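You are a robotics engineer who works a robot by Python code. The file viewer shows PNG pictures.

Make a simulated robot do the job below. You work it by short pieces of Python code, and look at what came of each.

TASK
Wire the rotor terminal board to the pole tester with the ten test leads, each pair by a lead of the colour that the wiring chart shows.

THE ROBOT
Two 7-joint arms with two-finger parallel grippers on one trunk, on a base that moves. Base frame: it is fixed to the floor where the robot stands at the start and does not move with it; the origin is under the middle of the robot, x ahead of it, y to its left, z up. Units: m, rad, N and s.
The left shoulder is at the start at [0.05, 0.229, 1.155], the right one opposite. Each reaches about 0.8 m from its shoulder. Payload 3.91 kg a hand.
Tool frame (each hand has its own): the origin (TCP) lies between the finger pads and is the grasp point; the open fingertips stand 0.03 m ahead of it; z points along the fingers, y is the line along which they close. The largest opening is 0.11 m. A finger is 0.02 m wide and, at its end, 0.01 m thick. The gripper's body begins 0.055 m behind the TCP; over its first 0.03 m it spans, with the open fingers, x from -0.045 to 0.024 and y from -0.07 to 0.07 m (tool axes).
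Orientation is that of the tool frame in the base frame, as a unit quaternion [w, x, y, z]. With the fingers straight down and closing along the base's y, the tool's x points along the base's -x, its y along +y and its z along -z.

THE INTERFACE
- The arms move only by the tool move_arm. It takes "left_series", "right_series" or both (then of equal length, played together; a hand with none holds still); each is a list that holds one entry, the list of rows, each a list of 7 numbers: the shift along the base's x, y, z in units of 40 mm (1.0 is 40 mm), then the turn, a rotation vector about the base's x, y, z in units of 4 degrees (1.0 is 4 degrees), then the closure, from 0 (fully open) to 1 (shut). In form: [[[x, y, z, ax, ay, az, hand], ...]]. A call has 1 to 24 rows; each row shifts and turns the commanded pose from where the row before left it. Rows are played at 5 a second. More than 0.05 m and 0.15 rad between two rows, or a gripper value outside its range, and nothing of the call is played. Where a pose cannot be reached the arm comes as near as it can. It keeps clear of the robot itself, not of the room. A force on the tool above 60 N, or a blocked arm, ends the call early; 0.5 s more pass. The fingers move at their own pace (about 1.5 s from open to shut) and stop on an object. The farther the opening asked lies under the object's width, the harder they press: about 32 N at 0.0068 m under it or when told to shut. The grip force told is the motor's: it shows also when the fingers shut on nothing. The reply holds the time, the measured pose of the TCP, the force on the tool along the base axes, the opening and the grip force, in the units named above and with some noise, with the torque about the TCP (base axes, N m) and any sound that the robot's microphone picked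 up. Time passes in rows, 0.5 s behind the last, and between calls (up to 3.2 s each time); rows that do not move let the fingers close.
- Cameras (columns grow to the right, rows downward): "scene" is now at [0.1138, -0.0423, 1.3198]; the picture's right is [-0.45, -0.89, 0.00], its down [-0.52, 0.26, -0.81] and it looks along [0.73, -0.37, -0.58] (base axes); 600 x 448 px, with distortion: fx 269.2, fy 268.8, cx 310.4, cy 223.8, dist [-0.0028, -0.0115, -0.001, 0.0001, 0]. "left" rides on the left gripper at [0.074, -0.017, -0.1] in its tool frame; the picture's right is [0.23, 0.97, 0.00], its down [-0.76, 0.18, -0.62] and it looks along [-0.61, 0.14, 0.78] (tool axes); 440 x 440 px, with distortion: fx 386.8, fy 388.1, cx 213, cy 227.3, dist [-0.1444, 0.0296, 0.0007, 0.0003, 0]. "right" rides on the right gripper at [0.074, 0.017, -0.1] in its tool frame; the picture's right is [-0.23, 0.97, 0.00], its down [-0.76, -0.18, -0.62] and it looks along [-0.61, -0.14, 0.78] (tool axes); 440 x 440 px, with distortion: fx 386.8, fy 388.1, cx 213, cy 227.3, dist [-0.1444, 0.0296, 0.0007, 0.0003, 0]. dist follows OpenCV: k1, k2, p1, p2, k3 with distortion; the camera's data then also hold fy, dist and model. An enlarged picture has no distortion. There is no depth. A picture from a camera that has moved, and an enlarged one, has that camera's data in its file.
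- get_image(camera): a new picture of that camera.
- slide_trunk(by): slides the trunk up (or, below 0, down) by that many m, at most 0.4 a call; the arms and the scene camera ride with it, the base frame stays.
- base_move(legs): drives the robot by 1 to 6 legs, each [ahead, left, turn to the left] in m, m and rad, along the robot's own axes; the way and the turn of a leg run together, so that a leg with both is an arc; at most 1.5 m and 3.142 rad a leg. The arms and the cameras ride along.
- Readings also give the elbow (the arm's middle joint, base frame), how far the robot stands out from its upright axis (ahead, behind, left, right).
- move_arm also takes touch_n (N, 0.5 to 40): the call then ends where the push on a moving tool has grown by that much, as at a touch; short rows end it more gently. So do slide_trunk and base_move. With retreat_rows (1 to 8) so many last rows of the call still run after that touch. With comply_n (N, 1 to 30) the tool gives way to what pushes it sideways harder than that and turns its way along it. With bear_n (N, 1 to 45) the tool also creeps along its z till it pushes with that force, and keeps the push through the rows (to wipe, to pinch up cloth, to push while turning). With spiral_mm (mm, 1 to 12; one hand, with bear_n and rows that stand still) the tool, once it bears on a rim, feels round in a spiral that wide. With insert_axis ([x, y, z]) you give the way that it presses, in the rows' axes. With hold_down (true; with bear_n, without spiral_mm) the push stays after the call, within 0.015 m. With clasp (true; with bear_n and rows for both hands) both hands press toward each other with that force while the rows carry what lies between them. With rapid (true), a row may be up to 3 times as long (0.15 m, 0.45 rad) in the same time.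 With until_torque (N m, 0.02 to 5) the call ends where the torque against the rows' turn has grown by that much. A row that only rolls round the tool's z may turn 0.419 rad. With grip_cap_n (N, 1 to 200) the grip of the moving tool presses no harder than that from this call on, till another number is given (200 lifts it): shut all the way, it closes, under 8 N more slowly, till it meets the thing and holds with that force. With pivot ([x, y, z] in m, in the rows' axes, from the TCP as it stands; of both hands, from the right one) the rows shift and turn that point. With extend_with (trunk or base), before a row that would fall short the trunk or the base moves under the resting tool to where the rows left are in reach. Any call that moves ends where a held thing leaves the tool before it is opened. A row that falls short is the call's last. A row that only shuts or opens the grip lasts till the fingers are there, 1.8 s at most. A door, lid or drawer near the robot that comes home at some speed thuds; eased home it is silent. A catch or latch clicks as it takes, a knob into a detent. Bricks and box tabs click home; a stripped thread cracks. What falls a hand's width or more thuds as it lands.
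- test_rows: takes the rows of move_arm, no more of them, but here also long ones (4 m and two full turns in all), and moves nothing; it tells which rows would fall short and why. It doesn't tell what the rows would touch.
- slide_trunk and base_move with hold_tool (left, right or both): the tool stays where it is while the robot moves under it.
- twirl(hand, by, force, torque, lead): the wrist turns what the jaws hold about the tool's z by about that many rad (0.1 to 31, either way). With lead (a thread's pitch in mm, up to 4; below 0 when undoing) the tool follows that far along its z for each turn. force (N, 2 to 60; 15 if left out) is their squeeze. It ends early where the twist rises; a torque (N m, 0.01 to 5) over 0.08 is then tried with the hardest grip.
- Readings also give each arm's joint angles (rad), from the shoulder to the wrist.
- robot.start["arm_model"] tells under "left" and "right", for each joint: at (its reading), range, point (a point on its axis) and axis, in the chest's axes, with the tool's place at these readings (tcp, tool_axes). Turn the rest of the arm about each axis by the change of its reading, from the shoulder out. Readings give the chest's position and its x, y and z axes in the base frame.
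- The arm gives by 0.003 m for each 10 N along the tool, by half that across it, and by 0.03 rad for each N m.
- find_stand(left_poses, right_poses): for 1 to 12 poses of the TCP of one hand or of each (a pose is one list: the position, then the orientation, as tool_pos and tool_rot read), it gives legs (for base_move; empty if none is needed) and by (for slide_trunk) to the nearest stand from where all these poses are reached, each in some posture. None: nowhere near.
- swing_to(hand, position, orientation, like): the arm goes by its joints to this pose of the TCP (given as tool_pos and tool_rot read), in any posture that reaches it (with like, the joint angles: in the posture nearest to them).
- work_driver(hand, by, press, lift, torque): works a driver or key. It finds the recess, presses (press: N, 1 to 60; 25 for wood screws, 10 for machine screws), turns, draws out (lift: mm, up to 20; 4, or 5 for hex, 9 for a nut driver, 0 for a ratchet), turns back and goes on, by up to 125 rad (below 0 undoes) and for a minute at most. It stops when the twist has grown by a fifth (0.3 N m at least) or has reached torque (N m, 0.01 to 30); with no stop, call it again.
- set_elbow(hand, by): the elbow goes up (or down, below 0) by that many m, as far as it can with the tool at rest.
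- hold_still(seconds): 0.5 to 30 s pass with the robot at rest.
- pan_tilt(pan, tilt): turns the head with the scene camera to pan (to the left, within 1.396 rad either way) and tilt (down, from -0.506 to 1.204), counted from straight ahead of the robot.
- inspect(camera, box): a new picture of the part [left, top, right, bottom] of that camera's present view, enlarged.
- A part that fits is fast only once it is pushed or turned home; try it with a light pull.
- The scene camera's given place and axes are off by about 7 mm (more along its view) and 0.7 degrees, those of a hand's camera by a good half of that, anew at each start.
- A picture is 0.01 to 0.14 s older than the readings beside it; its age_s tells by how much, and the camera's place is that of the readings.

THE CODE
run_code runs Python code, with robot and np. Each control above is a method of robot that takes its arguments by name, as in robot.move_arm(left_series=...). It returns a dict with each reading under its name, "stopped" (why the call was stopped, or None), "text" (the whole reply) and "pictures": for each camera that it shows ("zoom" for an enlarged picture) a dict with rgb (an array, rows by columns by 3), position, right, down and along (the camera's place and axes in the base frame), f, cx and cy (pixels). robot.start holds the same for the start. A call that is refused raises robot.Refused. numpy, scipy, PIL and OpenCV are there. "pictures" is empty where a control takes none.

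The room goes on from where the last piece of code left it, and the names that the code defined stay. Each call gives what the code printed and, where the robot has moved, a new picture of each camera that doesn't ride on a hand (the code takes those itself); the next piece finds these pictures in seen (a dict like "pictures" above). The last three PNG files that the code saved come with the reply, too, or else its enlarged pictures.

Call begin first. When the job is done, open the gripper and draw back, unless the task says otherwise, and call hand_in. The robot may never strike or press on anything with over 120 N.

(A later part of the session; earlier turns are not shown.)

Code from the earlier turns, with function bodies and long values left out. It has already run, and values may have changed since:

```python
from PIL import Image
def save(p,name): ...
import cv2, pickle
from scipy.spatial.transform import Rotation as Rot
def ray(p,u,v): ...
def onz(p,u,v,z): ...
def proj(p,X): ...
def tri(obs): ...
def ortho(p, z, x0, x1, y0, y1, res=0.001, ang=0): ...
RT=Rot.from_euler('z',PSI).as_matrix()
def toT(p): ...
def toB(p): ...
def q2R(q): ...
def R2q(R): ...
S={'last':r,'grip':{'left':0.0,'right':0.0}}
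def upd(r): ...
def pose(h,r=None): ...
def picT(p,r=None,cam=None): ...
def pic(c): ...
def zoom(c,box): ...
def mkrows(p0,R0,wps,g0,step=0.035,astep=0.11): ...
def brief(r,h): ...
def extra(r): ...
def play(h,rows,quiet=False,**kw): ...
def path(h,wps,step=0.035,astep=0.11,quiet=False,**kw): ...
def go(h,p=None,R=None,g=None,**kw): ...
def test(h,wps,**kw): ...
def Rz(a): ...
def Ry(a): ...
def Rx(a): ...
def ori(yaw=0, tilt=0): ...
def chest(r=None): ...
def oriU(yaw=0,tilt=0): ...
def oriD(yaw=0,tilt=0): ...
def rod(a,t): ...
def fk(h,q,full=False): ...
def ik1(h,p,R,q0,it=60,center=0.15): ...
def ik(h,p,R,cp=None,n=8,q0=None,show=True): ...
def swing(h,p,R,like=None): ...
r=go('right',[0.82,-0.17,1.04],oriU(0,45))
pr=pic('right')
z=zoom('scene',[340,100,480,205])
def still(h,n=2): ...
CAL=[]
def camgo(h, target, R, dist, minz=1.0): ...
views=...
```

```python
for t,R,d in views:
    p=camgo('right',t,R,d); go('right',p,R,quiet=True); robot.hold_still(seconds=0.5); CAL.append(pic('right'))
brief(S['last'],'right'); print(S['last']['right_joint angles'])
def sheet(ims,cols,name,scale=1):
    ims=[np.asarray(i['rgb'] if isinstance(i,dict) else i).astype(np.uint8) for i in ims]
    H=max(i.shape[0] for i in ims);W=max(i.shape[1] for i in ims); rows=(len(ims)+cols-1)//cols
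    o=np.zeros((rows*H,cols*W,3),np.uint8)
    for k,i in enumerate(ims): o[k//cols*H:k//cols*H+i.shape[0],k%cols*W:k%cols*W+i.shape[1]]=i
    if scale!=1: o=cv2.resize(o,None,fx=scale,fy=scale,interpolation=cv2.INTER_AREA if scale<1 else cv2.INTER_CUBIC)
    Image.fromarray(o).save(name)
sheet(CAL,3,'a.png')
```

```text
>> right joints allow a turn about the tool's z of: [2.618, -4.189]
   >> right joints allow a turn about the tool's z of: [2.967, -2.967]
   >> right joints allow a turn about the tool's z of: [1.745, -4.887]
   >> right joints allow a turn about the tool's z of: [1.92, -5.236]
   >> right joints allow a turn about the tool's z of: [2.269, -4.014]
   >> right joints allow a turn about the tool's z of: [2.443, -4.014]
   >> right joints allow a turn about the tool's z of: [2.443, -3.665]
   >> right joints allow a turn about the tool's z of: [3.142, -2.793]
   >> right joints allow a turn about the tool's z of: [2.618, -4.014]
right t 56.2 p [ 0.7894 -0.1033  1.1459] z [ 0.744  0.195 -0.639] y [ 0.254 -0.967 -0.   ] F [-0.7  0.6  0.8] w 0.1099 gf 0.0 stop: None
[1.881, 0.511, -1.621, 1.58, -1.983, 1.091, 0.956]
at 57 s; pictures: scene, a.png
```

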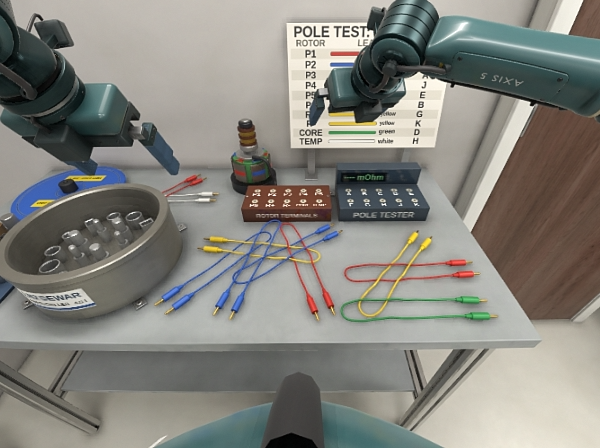

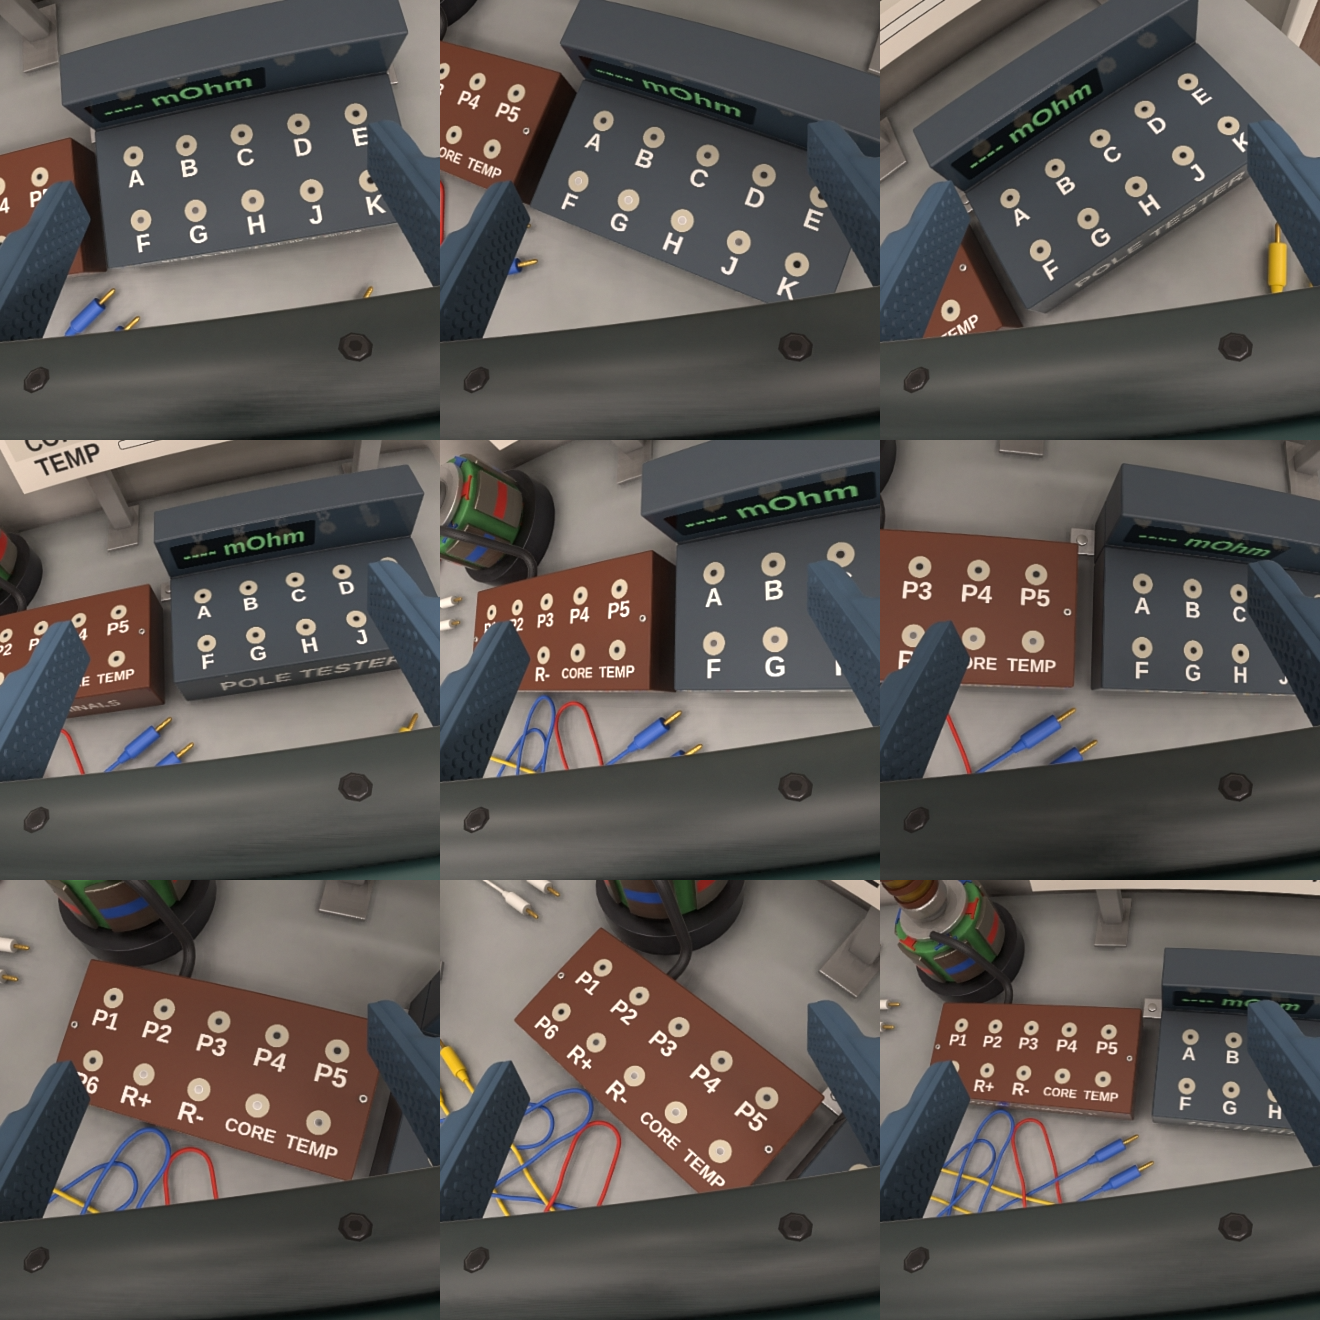

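```python
def extra(r):
    ls=[l for l in r['text'].split('\n') if 'joints allow' not in l and not any(l.startswith(k) for k in ('t:','left_','right_','trunk travel','robot x','stands out','chest ','head pan'))]
    if ls: print('   >>',' | '.join(ls))
go('right',[0.66,-0.36,1.12],oriU(0,40))
viewsL=[([0.88,0.03,0.91],oriU(0,45),0.27),([0.88,0.03,0.91],oriU(25,50),0.28),([0.88,0.03,0.91],oriU(-30,45),0.27),([0.88,0.0,0.91],oriU(0,65),0.33),
       ([0.88,-0.05,0.91],Rx(22)@oriU(-10,45),0.29),([0.88,-0.08,0.91],Rx(-20)@oriU(-10,45),0.29),([0.88,-0.2,0.91],oriU(-25,45),0.27),([0.88,-0.2,0.91],oriU(-50,50),0.28),([0.88,-0.08,0.91],oriU(-15,50),0.38)]
for t,R,d in viewsL:
    p=camgo('left',t,R,d); go('left',p,R,quiet=True); robot.hold_still(seconds=0.5); CAL.append(pic('left'))
brief(S['last'],'left'); print(S['last']['left_joint angles'])
go('left',[0.66,0.27,1.14],oriU(0,40))
sheet(CAL[9:],3,'a.png')
```

```text
right t 58.9 p [ 0.6605 -0.3592  1.1202] z [ 0.639  0.009 -0.769] y [ 0.005 -1.    -0.007] F [0.4 0.7 0.9] w 0.1099 gf 0.0 stop: None
left t 79.2 p [ 0.7917 -0.0245  1.1489] z [ 0.736 -0.203 -0.646] y [-0.262 -0.965  0.005] F [0.4 0.1 0.2] w 0.1101 gf 0.0 stop: None
[2.019, 0.295, -1.826, 1.456, -1.869, 0.984, 1.084]
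left t 82.1 p [0.6596 0.2677 1.1366] z [ 0.641 -0.001 -0.768] y [-0.004 -1.    -0.002] F [ 0.2 -0.1  0.1] w 0.1101 gf 0.0 stop: None
at 82 s; pictures: scene, a.png
```

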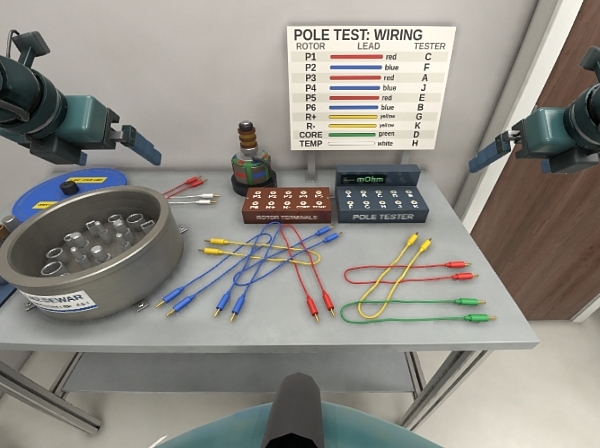

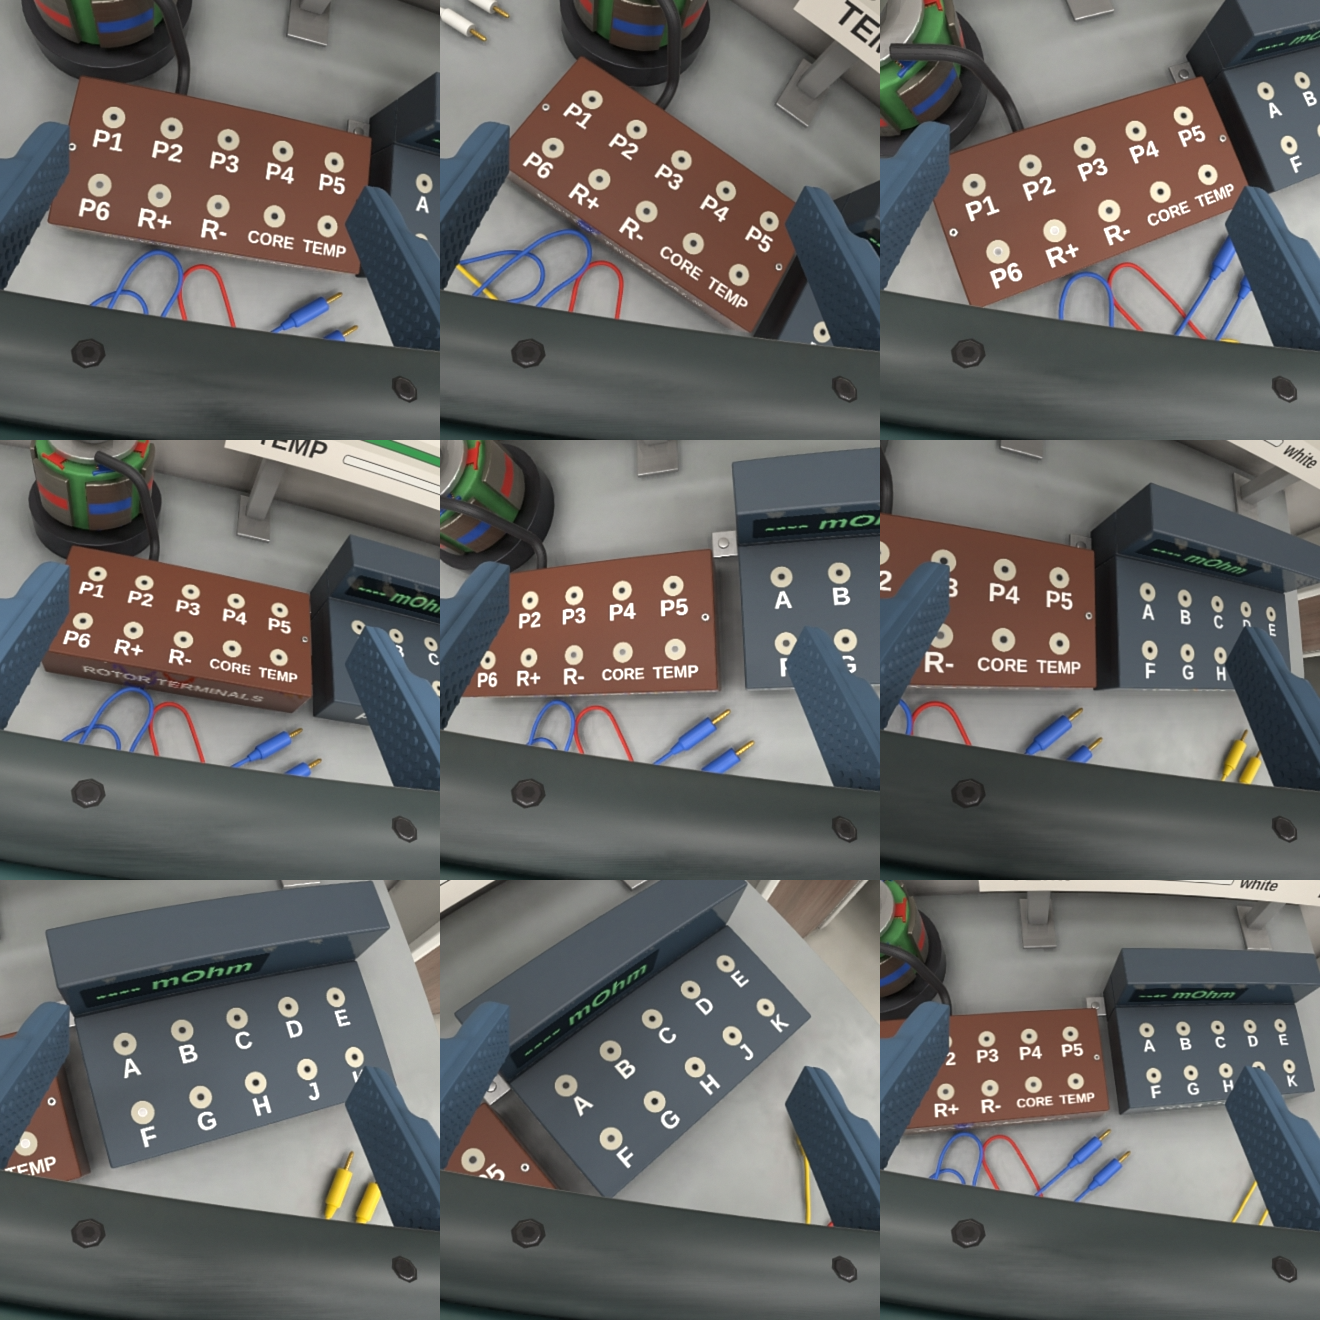

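```python
from scipy.optimize import least_squares
NAMES=['P1','P2','P3','P4','P5','P6','R+','R-','CORE','TEMP','A','B','C','D','E','F','G','H','J','K']
A_=tri([(CAL[0],133,156),(CAL[1],163,120),(CAL[3],203,156),(CAL[5],262,143)]); print(A_)
K_=tri([(CAL[1],357,265),(CAL[2],348,126),(CAL[15],354,177),(CAL[16],325,128)]); print(K_)
P1_=tri([(CAL[6],113,118),(CAL[7],163,88),(CAL[9],114,117),(CAL[12],97,133)]); print(P1_)
T_=tri([(CAL[6],318,242),(CAL[7],280,271),(CAL[9],327,226),(CAL[12],278,217)]); print(T_)
def rings(p):
    im=np.asarray(p['rgb']).astype(np.uint8); big=cv2.resize(im,None,fx=4,fy=4,interpolation=cv2.INTER_CUBIC).astype(int)
    m=((big[...,1]>118)&(big[...,0]-big[...,2]>8)).astype(np.uint8)
    cs,_=cv2.findContours(m,cv2.RETR_CCOMP,cv2.CHAIN_APPROX_NONE); out=[]
    for c in cs:
        a=cv2.contourArea(c)
        if len(c)<30 or a<16*60 or a>16*900: continue
        (x,y),(w,h),t=cv2.fitEllipse(c)
        if abs(a/(np.pi*w*h/4)-1)<0.03 and min(w,h)/max(w,h)>0.5:
            pts=c[:,0].astype(float)-[x,y]; th=np.radians(t); u=pts@[np.cos(th),np.sin(th)]/(w/2); v=pts@[-np.sin(th),np.cos(th)]/(h/2)
            if np.abs(np.hypot(u,v)-1).max()<0.1: out.append(((x+.5)/4-.5,(y+.5)/4-.5,max(w,h)/4))
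    return np.array(out).reshape(-1,3)
DET=[rings(p) for p in CAL]; print([len(d) for d in DET])
```

```text
(array([ 0.9101, -0.1415,  0.8957]), [np.float64(0.0010223797024950278), np.float64(0.0015879076142974306), np.float64(0.0020804653381977702), np.float64(0.000550604755276339)])
(array([ 0.8569, -0.3097,  0.8966]), [np.float64(0.0005448299159388579), np.float64(0.001311095224332947), np.float64(0.001636059833561308), np.float64(0.0006112184566528599)])
(array([0.9117, 0.1094, 0.8918]), [np.float64(0.0013654170797298257), np.float64(0.002179778998917779), np.float64(0.0007067490914293151), np.float64(0.0017743561272211593)])
(array([ 0.8591, -0.0613,  0.8949]), [np.float64(0.001604443011760175), np.float64(0.0012238391969311283), np.float64(0.0012560142104201567), np.float64(0.0014022138395480743)])
[10, 13, 11, 12, 12, 11, 11, 11, 14, 12, 11, 14, 12, 11, 13, 10, 11, 16]
at 82 s; pictures: none, as the robot has not moved
```

```python
X0=np.array([[0.911-0.052*(k//5%2),(0.109 if k<10 else -0.1415)-0.042*(k%5),0.895] for k in range(20)])
CORR={'left':np.zeros(6),'right':np.zeros(6),'scene':np.zeros(6)}
def corr(p,c=None):
    if p.get('corrected'): return p
    c=CORR[p['cam']] if c is None else c
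    M=np.stack([p['right'],p['down'],p['along']],1); U,_,Vt=np.linalg.svd(M); M=U@Vt
    q=dict(p); q['position']=p['position']+M@c[:3]; M2=M@cv2.Rodrigues(c[3:6])[0]
    q['right'],q['down'],q['along']=M2.T; q['corrected']=True; return q
OBS=[]
for i,p in enumerate(CAL):
    uv=proj(p,X0)
    for d in DET[i]:
        e=np.linalg.norm(uv-d[:2],axis=1); k=e.argmin()
        if e[k]<11 and d[2]>11: OBS.append((i,k,d[0],d[1]))
print(len(OBS))
OB=np.array(OBS)
def res(x):
    X=x[12:72].reshape(20,3); out=[]
    for i,p in enumerate(CAL):
        o=OB[OB[:,0]==i]; q=corr(p,x[:6] if p['cam']=='left' else x[6:12])
        out.append((proj(q,X[o[:,1].astype(int)])-o[:,2:]).ravel())
    return np.concatenate(out)
sol=least_squares(res,np.r_[np.zeros(12),X0.ravel()],loss='soft_l1',f_scale=0.7,x_scale=1e-3)
print('rms',np.sqrt(np.mean(sol.fun**2)),np.abs(sol.fun).max()); print(sol.x[:12].reshape(2,6)); XS=sol.x[12:].reshape(20,3)
for n,x in zip(NAMES,XS): print(n,x)
k=0
for i in range(18):
    n=(OB[:,0]==i).sum(); f=sol.fun[k:k+2*n].reshape(-1,2); k+=2*n; print(i,n,f.mean(0).round(2),f.std(0).round(2))
```

```text
208
rms 0.7792531032820832 2.670289544407126
[[-0.001  -0.0021  0.003   0.0048 -0.0074  0.0067]
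 [ 0.0021 -0.0007  0.0049  0.0041 -0.0091 -0.0185]]
P1 [0.9113 0.1111 0.8944]
P2 [0.9113 0.0688 0.8944]
P3 [0.9113 0.0265 0.8943]
P4 [ 0.9114 -0.0157  0.8945]
P5 [ 0.9113 -0.0578  0.8947]
P6 [0.8613 0.1113 0.8937]
R+ [0.8613 0.0689 0.8935]
R- [0.8612 0.0265 0.8938]
CORE [ 0.8612 -0.0159  0.8942]
TEMP [ 0.8613 -0.058   0.8941]
A [ 0.9113 -0.1401  0.8947]
B [ 0.9109 -0.1821  0.8954]
C [ 0.9108 -0.2239  0.8958]
D [ 0.9105 -0.2655  0.8967]
E [ 0.9105 -0.3069  0.8973]
F [ 0.8612 -0.1402  0.8948]
G [ 0.8611 -0.1823  0.8953]
H [ 0.8611 -0.224   0.8957]
J [ 0.8607 -0.2654  0.8978]
K [ 0.8606 -0.3061  0.899 ]
0 10 [ 0.48 -0.09] [0.16 0.14]
1 13 [1.64 0.28] [0.74 0.12]
2 11 [-0.16  0.72] [0.09 0.33]
3 12 [-0.23 -0.27] [0.29 0.51]
4 12 [ 0.13 -0.07] [0.3  0.17]
5 11 [ 0.34 -0.11] [0.74 0.35]
6 10 [-0.24 -1.73] [0.19 0.17]
7 10 [-0.48  0.65] [0.34 0.21]
8 13 [-0.47 -0.17] [0.15 0.11]
9 11 [0.36 2.07] [0.28 0.1 ]
10 10 [-0.11 -0.26] [0.06 0.12]
11 13 [ 0.88 -0.49] [0.38 0.52]
12 12 [-0.63 -0.03] [0.16 0.3 ]
13 11 [-0.14 -1.16] [0.43 0.18]
14 12 [0.09 1.58] [0.28 0.16]
15 10 [-0.49 -0.77] [0.21 0.26]
16 11 [0.04 0.65] [0.15 0.28]
17 16 [ 0.02 -0.12] [0.14 0.19]
at 82 s; pictures: none, as the robot has not moved
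```

```python
def grid(g):
    x0,y0,z0,a,dy,dx,x1,y1=g; out=[]
    for k in range(20):
        o=np.array([x0,y0,z0]) if k<10 else np.array([x1,y1,z0])
        out.append(o+Rot.from_euler('z',a).apply([-dx*(k//5%2),-dy*(k%5),0]))
    return np.array(out)
def res2(x):
    X=grid(x[12:20]); out=[]
    for i,p in enumerate(CAL):
        o=OB[OB[:,0]==i]; q=corr(p,(x[:6] if p['cam']=='left' else x[6:12])+x[20+6*i:26+6*i])
        out.append((proj(q,X[o[:,1].astype(int)])-o[:,2:]).ravel()/0.15)
    out.append((x[20:].reshape(-1,6)/np.array([.0005]*3+[.002]*3)).ravel())
    out.append(x[:12]/np.array(([.004]*3+[.01]*3)*2))
    return np.concatenate(out)
sol2=least_squares(res2,np.r_[sol.x[:12],0.9113,0.111,0.8945,0,0.042,0.05,0.9113,-0.14,np.zeros(108)],x_scale=1e-3,loss='soft_l1',f_scale=2)
print('rms px',0.15*np.sqrt(np.mean(sol2.fun[:416]**2))); print(sol2.x[:12].reshape(2,6)); print(sol2.x[12:20]); print((sol2.x[20:].reshape(-1,6)*1000).round(1))
C=np.linalg.inv(sol2.jac.T@sol2.jac); print(np.sqrt(np.diag(C))[:20]*1000)
```

```text
rms px 0.04339537835559716
[[-0.0009 -0.0029  0.0035  0.0027 -0.0075  0.0052]
 [-0.0006 -0.0016  0.0036  0.0014 -0.0005 -0.0174]]
[ 0.9111  0.1108  0.8948  0.0018  0.0421  0.0501  0.9115 -0.14  ]
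[[ 0.6 -0.  -0.2  0.2  0.7 -0.4]
 [ 1.3  0.  -0.2 -0.4  1.8 -0.7]
 [-0.1  0.6 -0.2 -0.7  0.5 -0.4]
 [-0.1 -0.2  0.3  0.1 -1.1 -2. ]
 [-0.2  0.2 -0.5  0.1  0.1  0.7]
 [ 0.2 -0.  -0.3  0.  -0.3  0.6]
 [-0.1 -0.6  0.2  1.5  0.3  1.1]
 [-0.3  0.2  0.8 -1.2 -0.4  2. ]
 [-0.8 -0.2  0.3  0.5 -1.6 -1.5]
 [ 0.   1.  -0.8 -2.9  1.5 -0.3]
 [ 0.  -0.  -0.4  0.2 -0.1  1.5]
 [ 0.7 -0.5  1.1  0.1  0.8  1.9]
 [-0.1 -0.1 -0.   0.3 -0.7 -1.3]
 [-0.  -0.4  0.4  2.  -0.7  0.5]
 [-0.1  0.5  0.  -2.   0.1 -0.6]
 [-0.2 -0.4 -0.   1.7 -0.7 -0. ]
 [-0.2  0.2  0.2 -0.4 -0.5 -0.3]
 [-0.  -0.1 -0.2  0.6  0.1 -0.9]]
[0.5072 0.6223 0.9008 1.3041 0.9483 1.9626 0.5153 0.6275 0.8912 1.2965 0.9752 1.966  0.7305 0.6785 0.7378 1.9058 0.0961 0.1149 0.6489 0.5169]
at 82 s; pictures: none, as the robot has not moved
```

```python
CORR['left']=sol2.x[:6]; CORR['right']=sol2.x[6:12]
SOCK=dict(zip(NAMES,grid(sol2.x[12:20])))
_pic,_zoom=pic,zoom
def pic(c): return corr(_pic(c))
def zoom(c,box): return corr(_zoom(c,box))
def zoomat(c,X,half,base=None):
    base=base or pic(c); u,v=proj(base,X)[0]; H,W=base['rgb'].shape[:2]
    hw=half*W/H; u=np.clip(u,hw,W-hw); v=np.clip(v,half,H-half)
    return zoom(c,[u-hw,v-half,u+hw,v+half])
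go('right',[0.66,-0.30,0.99],oriU(0,35)); robot.hold_still(seconds=0.5)
pa=pic('right'); za=zoomat('right',[0.62,-0.33,0.86],70,pa)
go('right',[0.66,-0.27,0.99],oriU(-70,55)); robot.hold_still(seconds=0.5)
pb=pic('right'); zb=zoomat('right',[0.62,-0.33,0.86],70,pb)
sheet([pa,za,pb,zb],2,'a.png')
```

```text
right t 83.8 p [ 0.6632 -0.3001  0.9906] z [ 0.576 -0.002 -0.817] y [ 0.002 -1.     0.003] F [ 0.4 -0.3 -0.5] w 0.1099 gf 0.0 stop: None
right t 87.2 p [ 0.657  -0.2693  0.9893] z [ 0.278 -0.769 -0.576] y [-0.94  -0.341  0.001] F [ 0.  -0.1 -0.7] w 0.1099 gf 0.0 stop: None
at 88 s; pictures: scene, a.png
```

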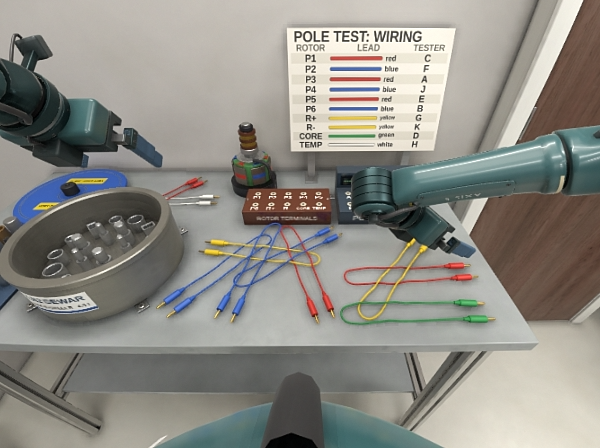

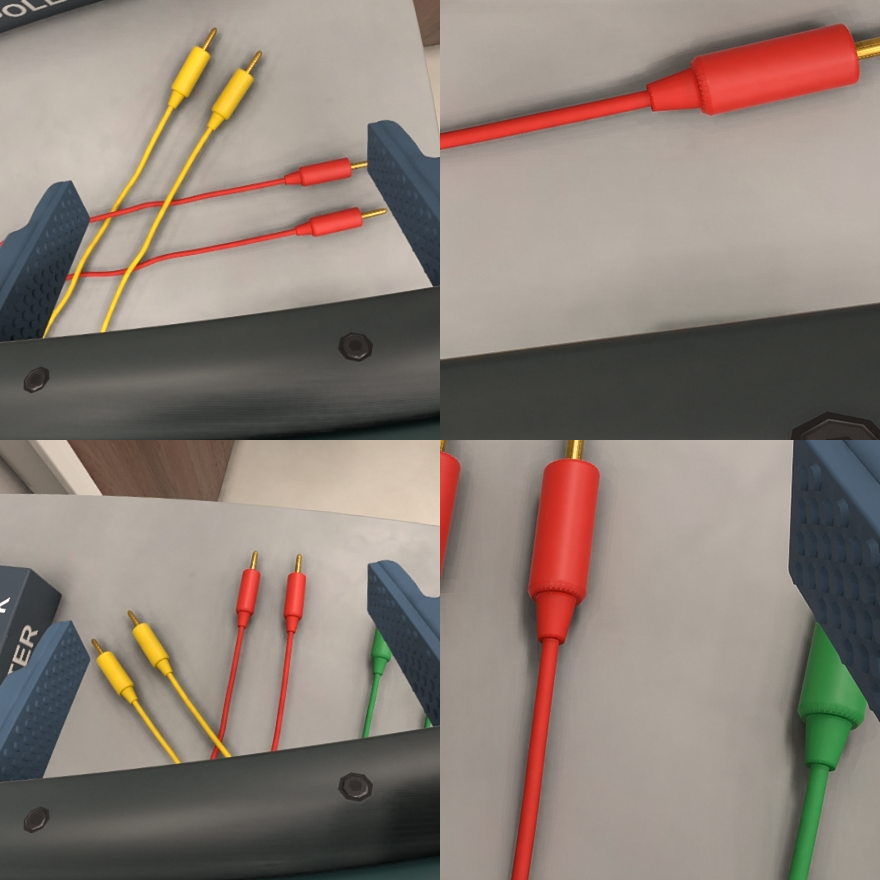

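```python
print('red tip',tri([(pa,386,211),(pb,299,114)]))
print('red front',tri([(pa,360,217),(pb,297,135)]))
print('red relief end',tri([(pa,296,232),(pb,291,191)]))
print('y tip',tri([(pa,214,28),(pb,94,199)]))
print('y tip2',tri([(pa,260,51),(pb,130,171)]))
print('y rel',tri([(pa,172,107),(pb,135,261)]))
print('y rel2',tri([(pa,213,127),(pb,171,232)]))
z1=zoom('right',[260,100,340,210]); 
z2=zoom('right',[350,100,440,260]); z3=zoom('right',[0,170,110,340])
sheet([z1,z2,z3],3,'a.png')
```

```text
red tip (array([ 0.6477, -0.3938,  0.8548]), [np.float64(0.0006410992442892101), np.float64(0.0006410992442891846)])
red front (array([ 0.6464, -0.3766,  0.855 ]), [np.float64(0.0007614094679470517), np.float64(0.0007614094679471866)])
red relief end (array([ 0.6434, -0.3341,  0.855 ]), [np.float64(0.0007865377976008919), np.float64(0.0007865377976012921)])
y tip (array([ 0.7861, -0.3042,  0.8548]), [np.float64(0.0018189961751746166), np.float64(0.0018189961751746125)])
y tip2 (array([ 0.7653, -0.3315,  0.8517]), [np.float64(0.0015947596322450405), np.float64(0.0015947596322447995)])
y rel (array([ 0.7404, -0.2662,  0.8521]), [np.float64(0.000959169971490744), np.float64(0.0009591699714905021)])
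y rel2 (array([ 0.7211, -0.2916,  0.8501]), [np.float64(0.0015398169925879405), np.float64(0.0015398169925880914)])
at 88 s; pictures: a.png
```

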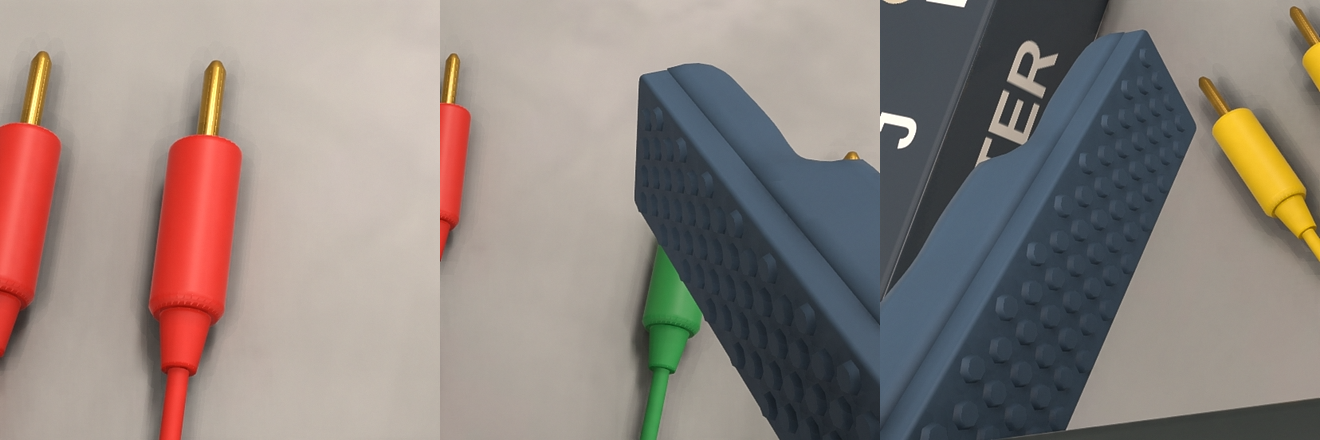

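```python
def intool(p,u,v,y):
    P,R=p['tool']; o,d=ray(p,u,v); o=R.T@(o-P); d=R.T@d; return o+d*(y-o[1])/d[1]
print(intool(z2,200,76,0.055),intool(z2,196,204,0.055),intool(z3,265,31,-0.055),intool(z3,315,127,-0.055))
print(np.linalg.norm(onz(z1,160,230,0.855)-onz(z1,235,236,0.855)))
go('right',[0.63,-0.2,1.0],oriU(0,35)); robot.hold_still(seconds=0.5)
pa=pic('right'); za=zoomat('right',[0.63,-0.2,0.85],110,pa)
go('right',[0.66,-0.36,1.12],oriU(0,40))
go('left',[0.72,0.10,1.0],oriU(-10,35)); robot.hold_still(seconds=0.5)
pb=pic('left'); zb=zoomat('left',[0.73,0.07,0.85],110,pb)
sheet([pa,za,pb,zb],2,'a.png',1.4)
go('left',[0.66,0.27,1.14],oriU(0,40))
```

```text
[0.0127 0.055  0.0235] [-0.0056  0.055   0.0229] [ 0.0091 -0.055   0.0296] [-0.0099 -0.055   0.0295]
0.013142175670015202
right t 91.0 p [ 0.6328 -0.2002  1.0008] z [ 0.572  0.003 -0.82 ] y [ 0.002 -1.    -0.002] F [0.4 0.7 0. ] w 0.1099 gf 0.1 stop: None
right t 93.3 p [ 0.657  -0.359   1.1179] z [ 0.642  0.003 -0.767] y [ 0.003 -1.    -0.002] F [ 0.1  0.1 -0.3] w 0.1099 gf 0.1 stop: None
left t 95.3 p [0.7218 0.0992 0.9993] z [ 0.564 -0.103 -0.819] y [-0.174 -0.985  0.004] F [ 0.6 -0.3  0.3] w 0.1101 gf 0.0 stop: None
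left t 97.8 p [0.6565 0.2701 1.1431] z [ 0.642  0.001 -0.767] y [-0.003 -1.    -0.004] F [0.6 0.1 0.3] w 0.1101 gf 0.1 stop: None
at 98 s; pictures: scene, a.png
```

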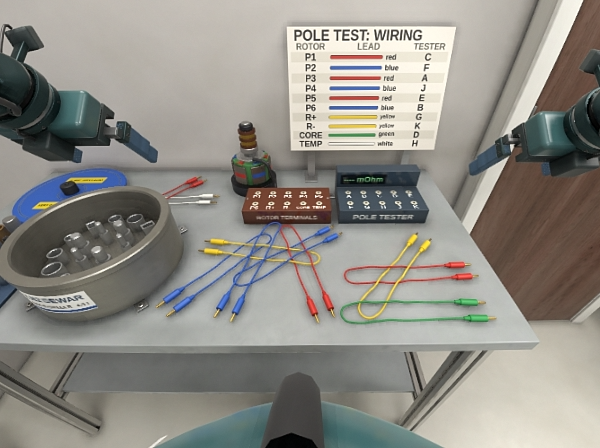

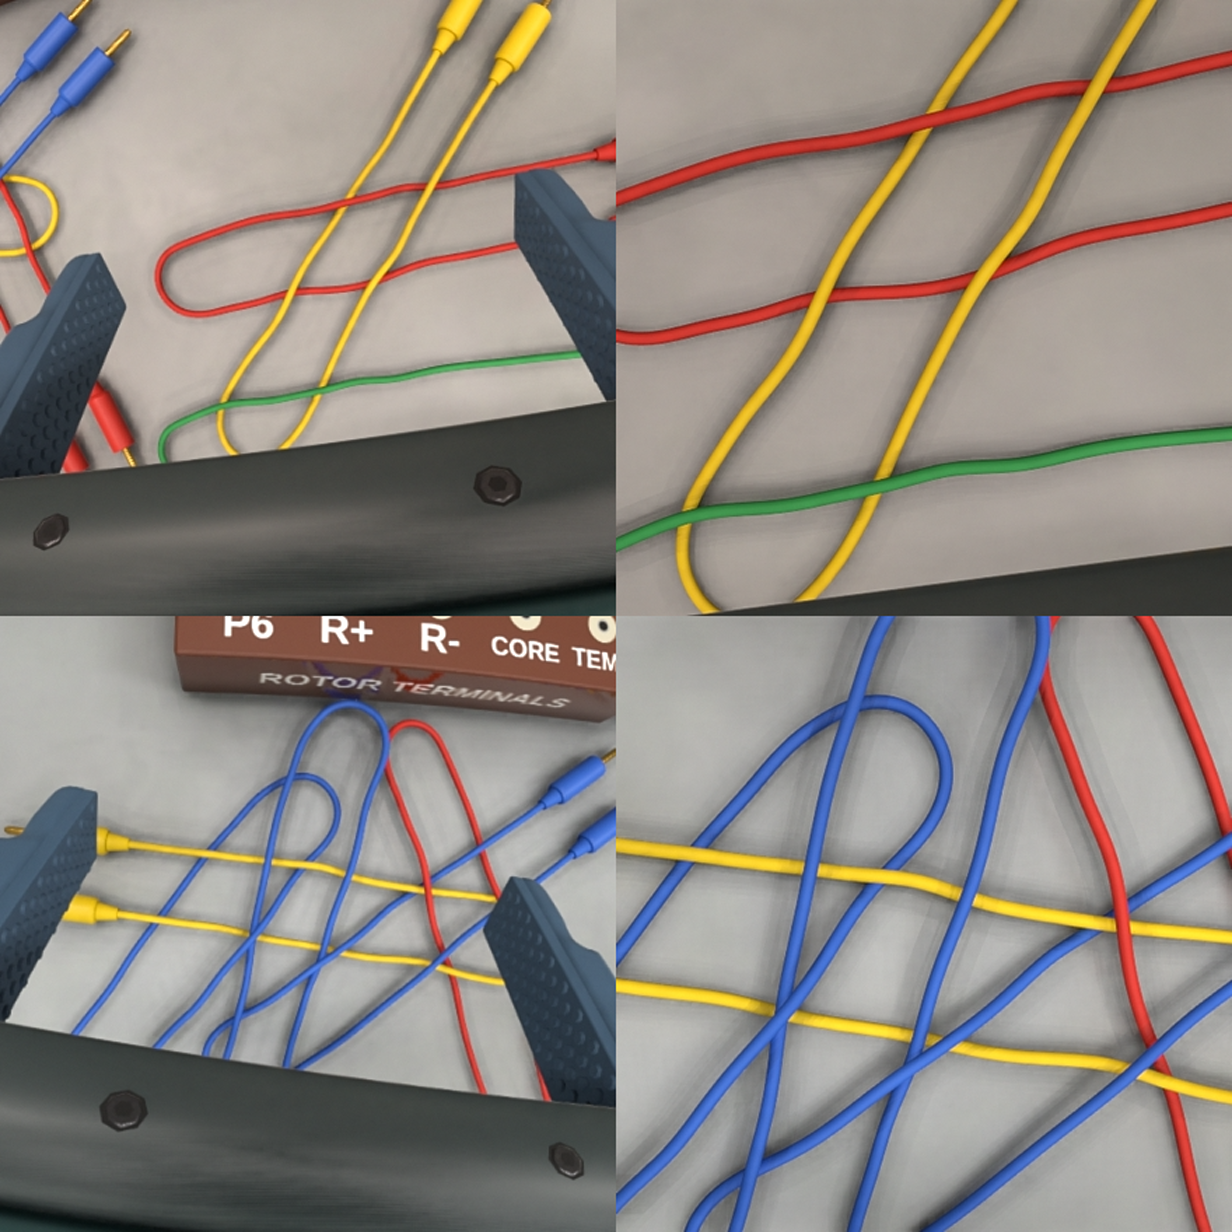

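```python
s0=_pic('scene')
zs=[_zoom('scene',b) for b in ([235,160,335,235],[330,160,430,235])]
def rings2(p):
    im=np.asarray(p['rgb']).astype(np.uint8); big=cv2.resize(im,None,fx=2,fy=2,interpolation=cv2.INTER_CUBIC).astype(int)
    m=((big[...,1]>118)&(big[...,0]-big[...,2]>3)).astype(np.uint8)
    cs,_=cv2.findContours(m,cv2.RETR_CCOMP,cv2.CHAIN_APPROX_NONE); out=[]
    for c in cs:
        a=cv2.contourArea(c)
        if len(c)<30 or a<4*250 or a>4*2000: continue
        (x,y),(w,h),t=cv2.fitEllipse(c)
        if abs(a/(np.pi*w*h/4)-1)<0.03 and 0.3<min(w,h)/max(w,h)<0.8: out.append(((x+.5)/2-.5,(y+.5)/2-.5))
    return np.array(out)
XS=np.array([SOCK[n] for n in NAMES]); SO=[]
for z in zs:
    d=rings2(z); uv=proj(z,XS); print(len(d)); 
    for x in d:
        e=np.linalg.norm(uv-x,axis=1); k=e.argmin(); print(NAMES[k],(x-uv[k]).round(1),end='; '); SO.append((z,XS[k],x))
z3=_zoom('scene',[400,225,510,330]); save(z3,'z0.png'); save(zs[0],'z1.png')
print(proj(z3,[[0.6477,-0.3938,0.8548],[0.7861,-0.3042,0.8548]]))
```

```text
12
P6 [41.6 67. ]; R+ [-3.6 66.9]; P6 [ -7.7 -17.4]; R+ [ -8.7 -17.7]; R- [ -9.5 -18. ]; CORE [-10.5 -18.4]; TEMP [-11.7 -18.8]; P2 [ -8.7 -16.5]; P1 [ -7.8 -16.3]; P3 [ -9.4 -17. ]; P4 [-10.3 -17.2]; P5 [-11.4 -17.6]; 11
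G [-39.1  64.5]; F [-13.4 -19.6]; G [-14.5 -19.9]; H [-15.3 -20.2]; J [-16.4 -20.6]; K [-17.6 -20.9]; A [-12.9 -18.3]; C [-14.5 -18.9]; B [-13.8 -18.6]; D [-15.5 -19.3]; E [-16.5 -19.5]; [[415.7365 238.7279]
 [149.7653  50.5169]]
at 98 s; pictures: z0.png, z1.png
```

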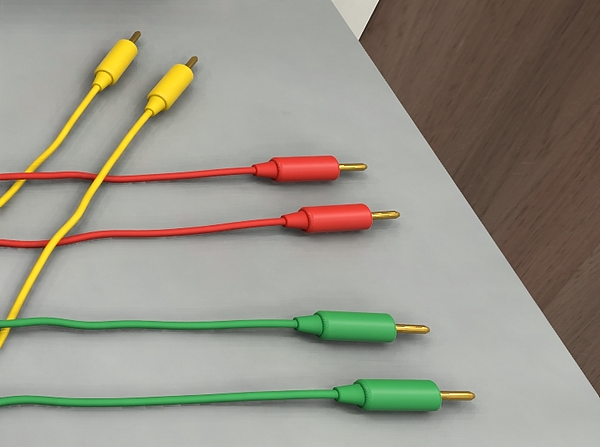

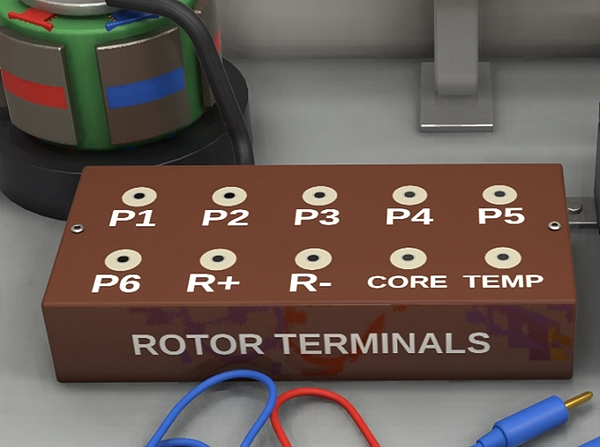

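```python
SO2=[o for o in SO if np.linalg.norm(o[2]-proj(o[0],o[1])[0])<35]
def res3(c):
    out=[(proj(corr(z,c),X)[0]-x)/0.3 for z,X,x in SO2]
    out.append((proj(corr(z3,c),[0.6477,-0.3938,0.8548])[0]-[400,214])/3)
    out.append(c/np.array([.007,.007,.01,.012,.012,.012]))
    return np.concatenate(out)
s3=least_squares(res3,np.zeros(6),x_scale=1e-3); print(s3.x,np.abs(s3.fun).max(),s3.fun[-8:]); CORR['scene']=s3.x
ZP=0.8548; ZT=0.848
def topmap(name='m.png',x0=0.5,x1=1.08,y0=-0.45,y1=0.40,res=0.0008,z=0.853,marks=[]):
    s=pic('scene'); o=ortho(s,z,x0,x1,y0,y1,res)
    xs=np.arange(x1,x0,-res); ys=np.arange(y1,y0,-res); XX,YY=np.meshgrid(xs,ys,indexing='ij')
    P=np.stack([XX.ravel(),YY.ravel(),np.full(XX.size,z)],1)
    cs=proj(s,[[x0,y0,z],[x0,y1,z],[x1,y0,z],[x1,y1,z]]); u0,v0=np.clip(cs.min(0),0,[600,448]); u1,v1=np.clip(cs.max(0),0,[600,448]); um=(u0+u1)/2
    for b in ([u0,v0,um+5,v1],[um-5,v0,u1,v1]):
        zz=zoom('scene',b); uv=proj(zz,P).reshape(len(xs),len(ys),2).astype(np.float32)
        H,W=zz['rgb'].shape[:2]; ok=(uv[...,0]>1)&(uv[...,0]<W-2)&(uv[...,1]>1)&(uv[...,1]<H-2)
        w=cv2.remap(np.asarray(zz['rgb']).astype(np.uint8),uv[...,0],uv[...,1],cv2.INTER_CUBIC); o[ok]=w[ok]
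    for x in np.arange(np.ceil(x0*10)/10,x1,0.1):
        v=int((x1-x)/res); cv2.putText(o,'%.1f'%x,(2,v+4),0,0.45,(0,0,0),1)
        for y in np.arange(np.ceil(y0*10)/10,y1,0.1):
            u=int((y1-y)/res); cv2.drawMarker(o,(u,v),(0,0,0),0,7,1)
    for y in np.arange(np.ceil(y0*10)/10,y1,0.1): cv2.putText(o,'%.1f'%y,(int((y1-y)/res)-12,12),0,0.45,(0,0,0),1)
    Image.fromarray(o).save(name); return o
o=topmap()
```

```text
[ 0.0041  0.0058 -0.0074 -0.0041  0.0007  0.0039] 0.8748599791564402 [-0.8749  0.8063  0.5905  0.8288 -0.738  -0.3413  0.0595  0.3262]
at 98 s; pictures: m.png
```

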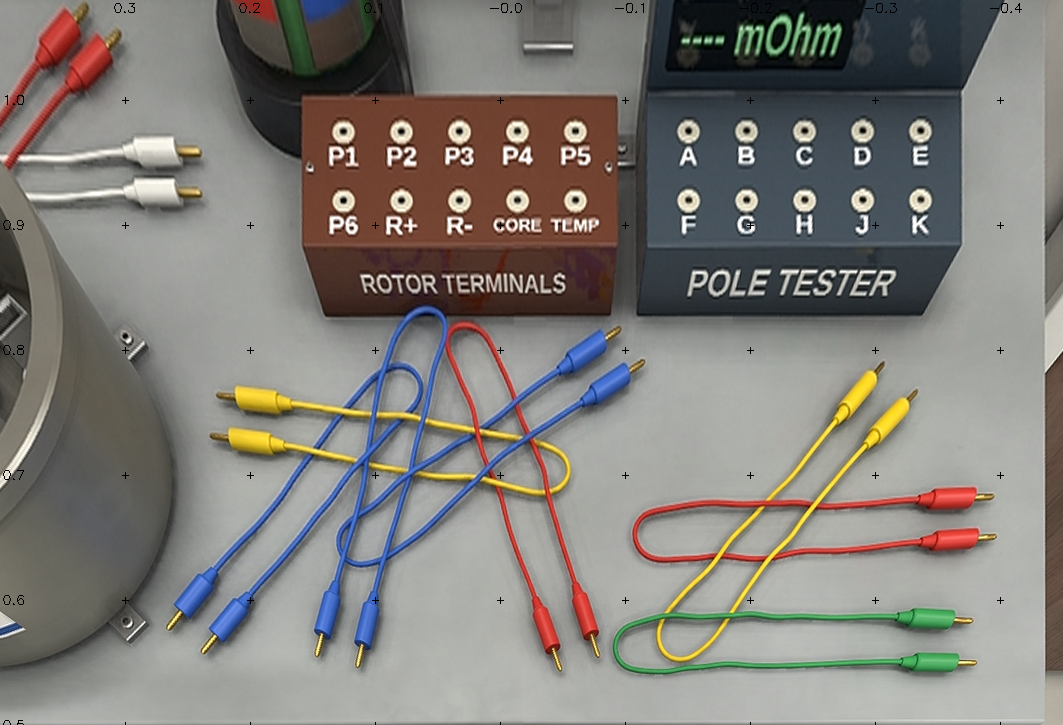

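```python
PL=dict(R1a=(0.681,-0.364,-88),Gb=(0.551,-0.349,-91),Y1a=(0.767,-0.288,-40),R2a=(0.575,-0.037,-162),B1a=(0.80,-0.068,-53),B2a=(0.588,0.139,168),B3a=(0.604,0.246,143),Y2a=(0.76,0.196,84),Wa=(0.959,0.276,-91),R3a=(1.053,0.352,-32))
def grasp_pose(c,yaw,th=45,clear=0.001,kind='B',along=0.0):
    R=oriU(yaw,th) if kind=='B' else oriD(yaw,th)
    h=Rz(yaw)@np.array([1.,0,0]); t=np.radians(th); z=R[:,2]
    dn=-h*np.cos(t)+np.array([0,0,-np.sin(t)])   # across the finger, toward its lower edge
    a=ZP-ZT-clear
    # the lower corner sits so that the line of touch is centred on the body
    mid=a*(1/np.tan(t)-np.tan(t))/2 if th>1 else 0
    corner=np.array([c[0],c[1],ZT+clear])+h*(along-mid)
    if th<=1: return np.array([c[0],c[1],ZT+clear])+h*along-0.03*z,R
    return corner-0.01*dn-0.03*z,R
print(chest()[0])
for n,(x,y,yaw) in PL.items():
    p,R=grasp_pose((x,y),yaw); print(n,p)
    for h in('left','right'): ik(h,p,R,n=6)
```

```text
[ 0.1719 -0.0297  1.1551]
R1a [ 0.6805 -0.3499  0.8773]
   left none
   right [ 1.54  0.58 -2.    1.48 -2.04  1.75  2.5 ] margin 0.25 elbow [ 0.49 -0.41  1.14] cur
   right [ 0.54 -0.19  0.07  1.48 -1.03 -1.81 -1.95] margin 0.20 elbow [ 0.4 -0.2  0.9] 
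   right [ 0.55 -0.28  0.18  1.48  2.    1.72  1.15] margin 0.12 elbow [ 0.4  -0.18  0.91] 
Gb [ 0.5512 -0.3349  0.8773]
   left [ 1.18 -0.29 -1.59  1.12 -1.78  0.72 -0.25] margin 0.11 elbow [0.49 0.09 1.04] cur
   left [ 0.8  -0.37 -1.1   1.11  0.89 -1.06  2.68] margin 0.03 elbow [0.43 0.07 0.97] 
   right [ 0.17 -0.27 -0.01  1.99 -1.16 -1.9  -2.06] margin 0.11 elbow [ 0.29 -0.17  0.86] 
   right [ 1.55  0.74 -2.04  1.99 -1.99  1.9   2.89] margin 0.10 elbow [ 0.46 -0.46  1.14] cur
   right [ 0.17 -0.32  0.02  1.99  1.95  1.85  1.06] margin 0.08 elbow [ 0.29 -0.16  0.87] 
Y1a [ 0.7562 -0.2789  0.8773]
   left none
   right [ 1.49  0.59 -1.92  1.57 -2.43  1.39  1.94] margin 0.43 elbow [ 0.49 -0.42  1.13] cur
   right [ 0.98  0.58 -1.18  1.57  0.3  -1.6  -1.59] margin 0.40 elbow [ 0.45 -0.41  1.01] 
   right [ 0.47 -0.21  0.01  1.57  2.45  1.4   0.61] margin 0.19 elbow [ 0.38 -0.19  0.89] 
R2a [ 0.5884 -0.0326  0.8773]
   left [ 1.34  0.16 -1.68  1.04 -0.97  1.64 -1.98] margin 0.37 elbow [0.52 0.23 1.08] cur
   left [ 1.25  0.16 -1.51  1.04  2.03 -1.72  1.21] margin 0.29 elbow [0.52 0.23 1.06] 
   right [ 1.4  -0.12 -1.84  0.77 -1.08  1.94 -2.54] margin 0.07 elbow [ 0.52 -0.2   1.1 ] 
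   right [ 1.37 -0.11 -1.78  0.77  2.   -1.96  0.62] margin 0.05 elbow [ 0.52 -0.21  1.09] 
B1a [ 0.7915 -0.0567  0.8773]
   left [ 1.25  0.29 -1.51  1.17 -1.8   0.64 -0.05] margin 0.69 elbow [0.51 0.27 1.06] cur
   left [ 1.43  0.27 -1.82  1.17 -1.58  0.46 -0.01] margin 0.68 elbow [0.52 0.26 1.11] 
   left [ 0.71 -0.15 -0.29  1.17  0.5  -1.23  2.55] margin 0.25 elbow [0.44 0.15 0.94] 
   right [ 1.25 -0.26 -1.47  0.58  0.48 -1.6  -1.31] margin 0.14 elbow [ 0.5  -0.16  1.07] 
   right [ 1.4  -0.28 -1.93  0.58 -2.17  1.5   1.94] margin 0.12 elbow [ 0.51 -0.15  1.1 ] cur
   right [ 1.16 -0.29 -1.16  0.58  0.15 -1.63 -1.41] margin 0.11 elbow [ 0.49 -0.15  1.04] 
B2a [0.6018 0.1361 0.8773]
   left [ 1.46  0.35 -1.89  1.12 -1.1   1.88 -2.6 ] margin 0.12 elbow [0.52 0.29 1.12] 
   left [ 1.46  0.36 -1.87  1.12  2.03 -1.89  0.55] margin 0.11 elbow [0.52 0.29 1.12] 
   right none
B3a [0.6153 0.2375 0.8773]
   left [ 1.55  0.46 -2.05  1.22  1.79 -1.9   0.08] margin 0.11 elbow [0.51 0.32 1.14] 
   right none
Y2a [0.7585 0.1819 0.8773]
   left [ 1.49  0.15 -1.98  0.94 -1.98  1.71  2.31] margin 0.30 elbow [0.53 0.23 1.12] cur
   left [ 0.84 -0.17 -0.26  0.94 -0.73 -1.87 -1.58] margin 0.13 elbow [0.46 0.14 0.97] 
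   left [ 0.83 -0.35  0.09  0.94  2.03  1.73  1.45] margin 0.05 elbow [0.45 0.09 0.97] 
   right none
Wa [0.9592 0.2901 0.8773]
   left none
   right none
R3a [1.041  0.3595 0.8773]
   left none
   right none
at 98 s; pictures: none, as the robot has not moved
```

```python
def W(w): return float(1-w/0.11)
def cmask(im,col):
    hsv=cv2.cvtColor(np.asarray(im).astype(np.uint8),cv2.COLOR_RGB2HSV); H,Sa,V=[hsv[...,i].astype(int) for i in range(3)]
    if col=='red': return ((H<7)|(H>170))&(Sa>150)&(V>95)
    if col=='blue': return (H>105)&(H<120)&(Sa>125)&(V>105)
    if col=='yellow': return (H>20)&(H<32)&(Sa>150)&(V>120)
    if col=='green': return (H>55)&(H<80)&(Sa>100)&(V>60)
    if col=='white': return (Sa<45)&(V>195)
def drawplug(im,p,c,a,col=(255,0,255)):
    # c body centre, a unit axis toward the pin
    a=np.array(a)/np.linalg.norm(a); s=np.cross(a,c-p['position']); s/=np.linalg.norm(s)
    prof=[(0.034,0),(0.032,0.002),(0.016,0.002),(0.016,0.0066),(-0.016,0.0066),(-0.016,0.004),(-0.027,0.003)]
    pts=[c+a*t+s*r for t,r in prof]+[c+a*t-s*r for t,r in prof[::-1]]
    uv=proj(p,np.array(pts)); cv2.polylines(im,[np.round(uv*16).astype(np.int32)],True,col,1,cv2.LINE_AA,4); return im
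def findplug(p,c,yaw,col,z=None,half=0.04):
    z=z or ZP; res=0.00025
    o=ortho(p,z,c[0]-half,c[0]+half,c[1]-half,c[1]+half,res); m=cmask(o,col).astype(np.uint8)
    m=cv2.morphologyEx(m,cv2.MORPH_CLOSE,np.ones((5,5),np.uint8))
    m=cv2.morphologyEx(m,cv2.MORPH_OPEN,cv2.getStructuringElement(cv2.MORPH_ELLIPSE,(41,41)))
    n,lab,st,ce=cv2.connectedComponentsWithStats(m)
    if n<2: print('no plug'); return None
    k=1+np.argmin(np.linalg.norm(ce[1:]-half/res,axis=1)); v,u=np.nonzero(lab==k)
    P=np.stack([c[0]+half-v*res,c[1]+half-u*res],1); m0=P.mean(0); w,V=np.linalg.eigh(np.cov(P.T)); a=V[:,1]
    if a@[np.cos(np.radians(yaw)),np.sin(np.radians(yaw))]<0: a=-a
    t=(P-m0)@a; s=(P-m0)@[-a[1],a[0]]
    print('plug',m0,'yaw %.1f'%np.degrees(np.arctan2(a[1],a[0])),'len %.4f wid %.4f'%(np.ptp(t),np.ptp(s)))
    return np.r_[m0,z],np.degrees(np.arctan2(a[1],a[0])),np.ptp(t)
def hv(yaw): return Rz(yaw)@np.array([1.,0,0])
def rgb(p): return np.ascontiguousarray(np.asarray(p['rgb']).astype(np.uint8))
def settle(h,p,R,n=2,tol=0.0005):
    for i in range(n):
        p0,R0=pose(h)
        if np.linalg.norm(p0-p)<tol and np.linalg.norm(Rot.from_matrix(R@R0.T).as_rotvec())<0.005: break
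        go(h,p,R,quiet=True)
h='right'
p,R=grasp_pose((0.681,-0.364),-88)
path(h,[([0.68,-0.34,1.0],oriU(-50,40),W(0.05)),(p+[0,0,0.04],R,W(0.05))]); print(S['last']['right_joint angles'])
robot.hold_still(seconds=0.5)
pa=pic(h); za=zoomat(h,[0.681,-0.364,ZP],75,pa)
c,yaw,L=findplug(za,(0.681,-0.364),-88,'red')
sheet([pa,drawplug(rgb(za),za,c,hv(yaw))],2,'a.png')
```

```text
right t 101.3 p [ 0.681  -0.35    0.9191] z [ 0.019 -0.713 -0.701] y [-1.    -0.028  0.001] F [ 0.1  0.2 -1. ] w 0.0496 gf 0.0 stop: None
[1.71, 0.572, -2.115, 1.524, -1.909, 1.744, 2.501]
plug [ 0.678  -0.3574] yaw -88.1 len 0.0366 wid 0.0129
at 102 s; pictures: scene, a.png
```

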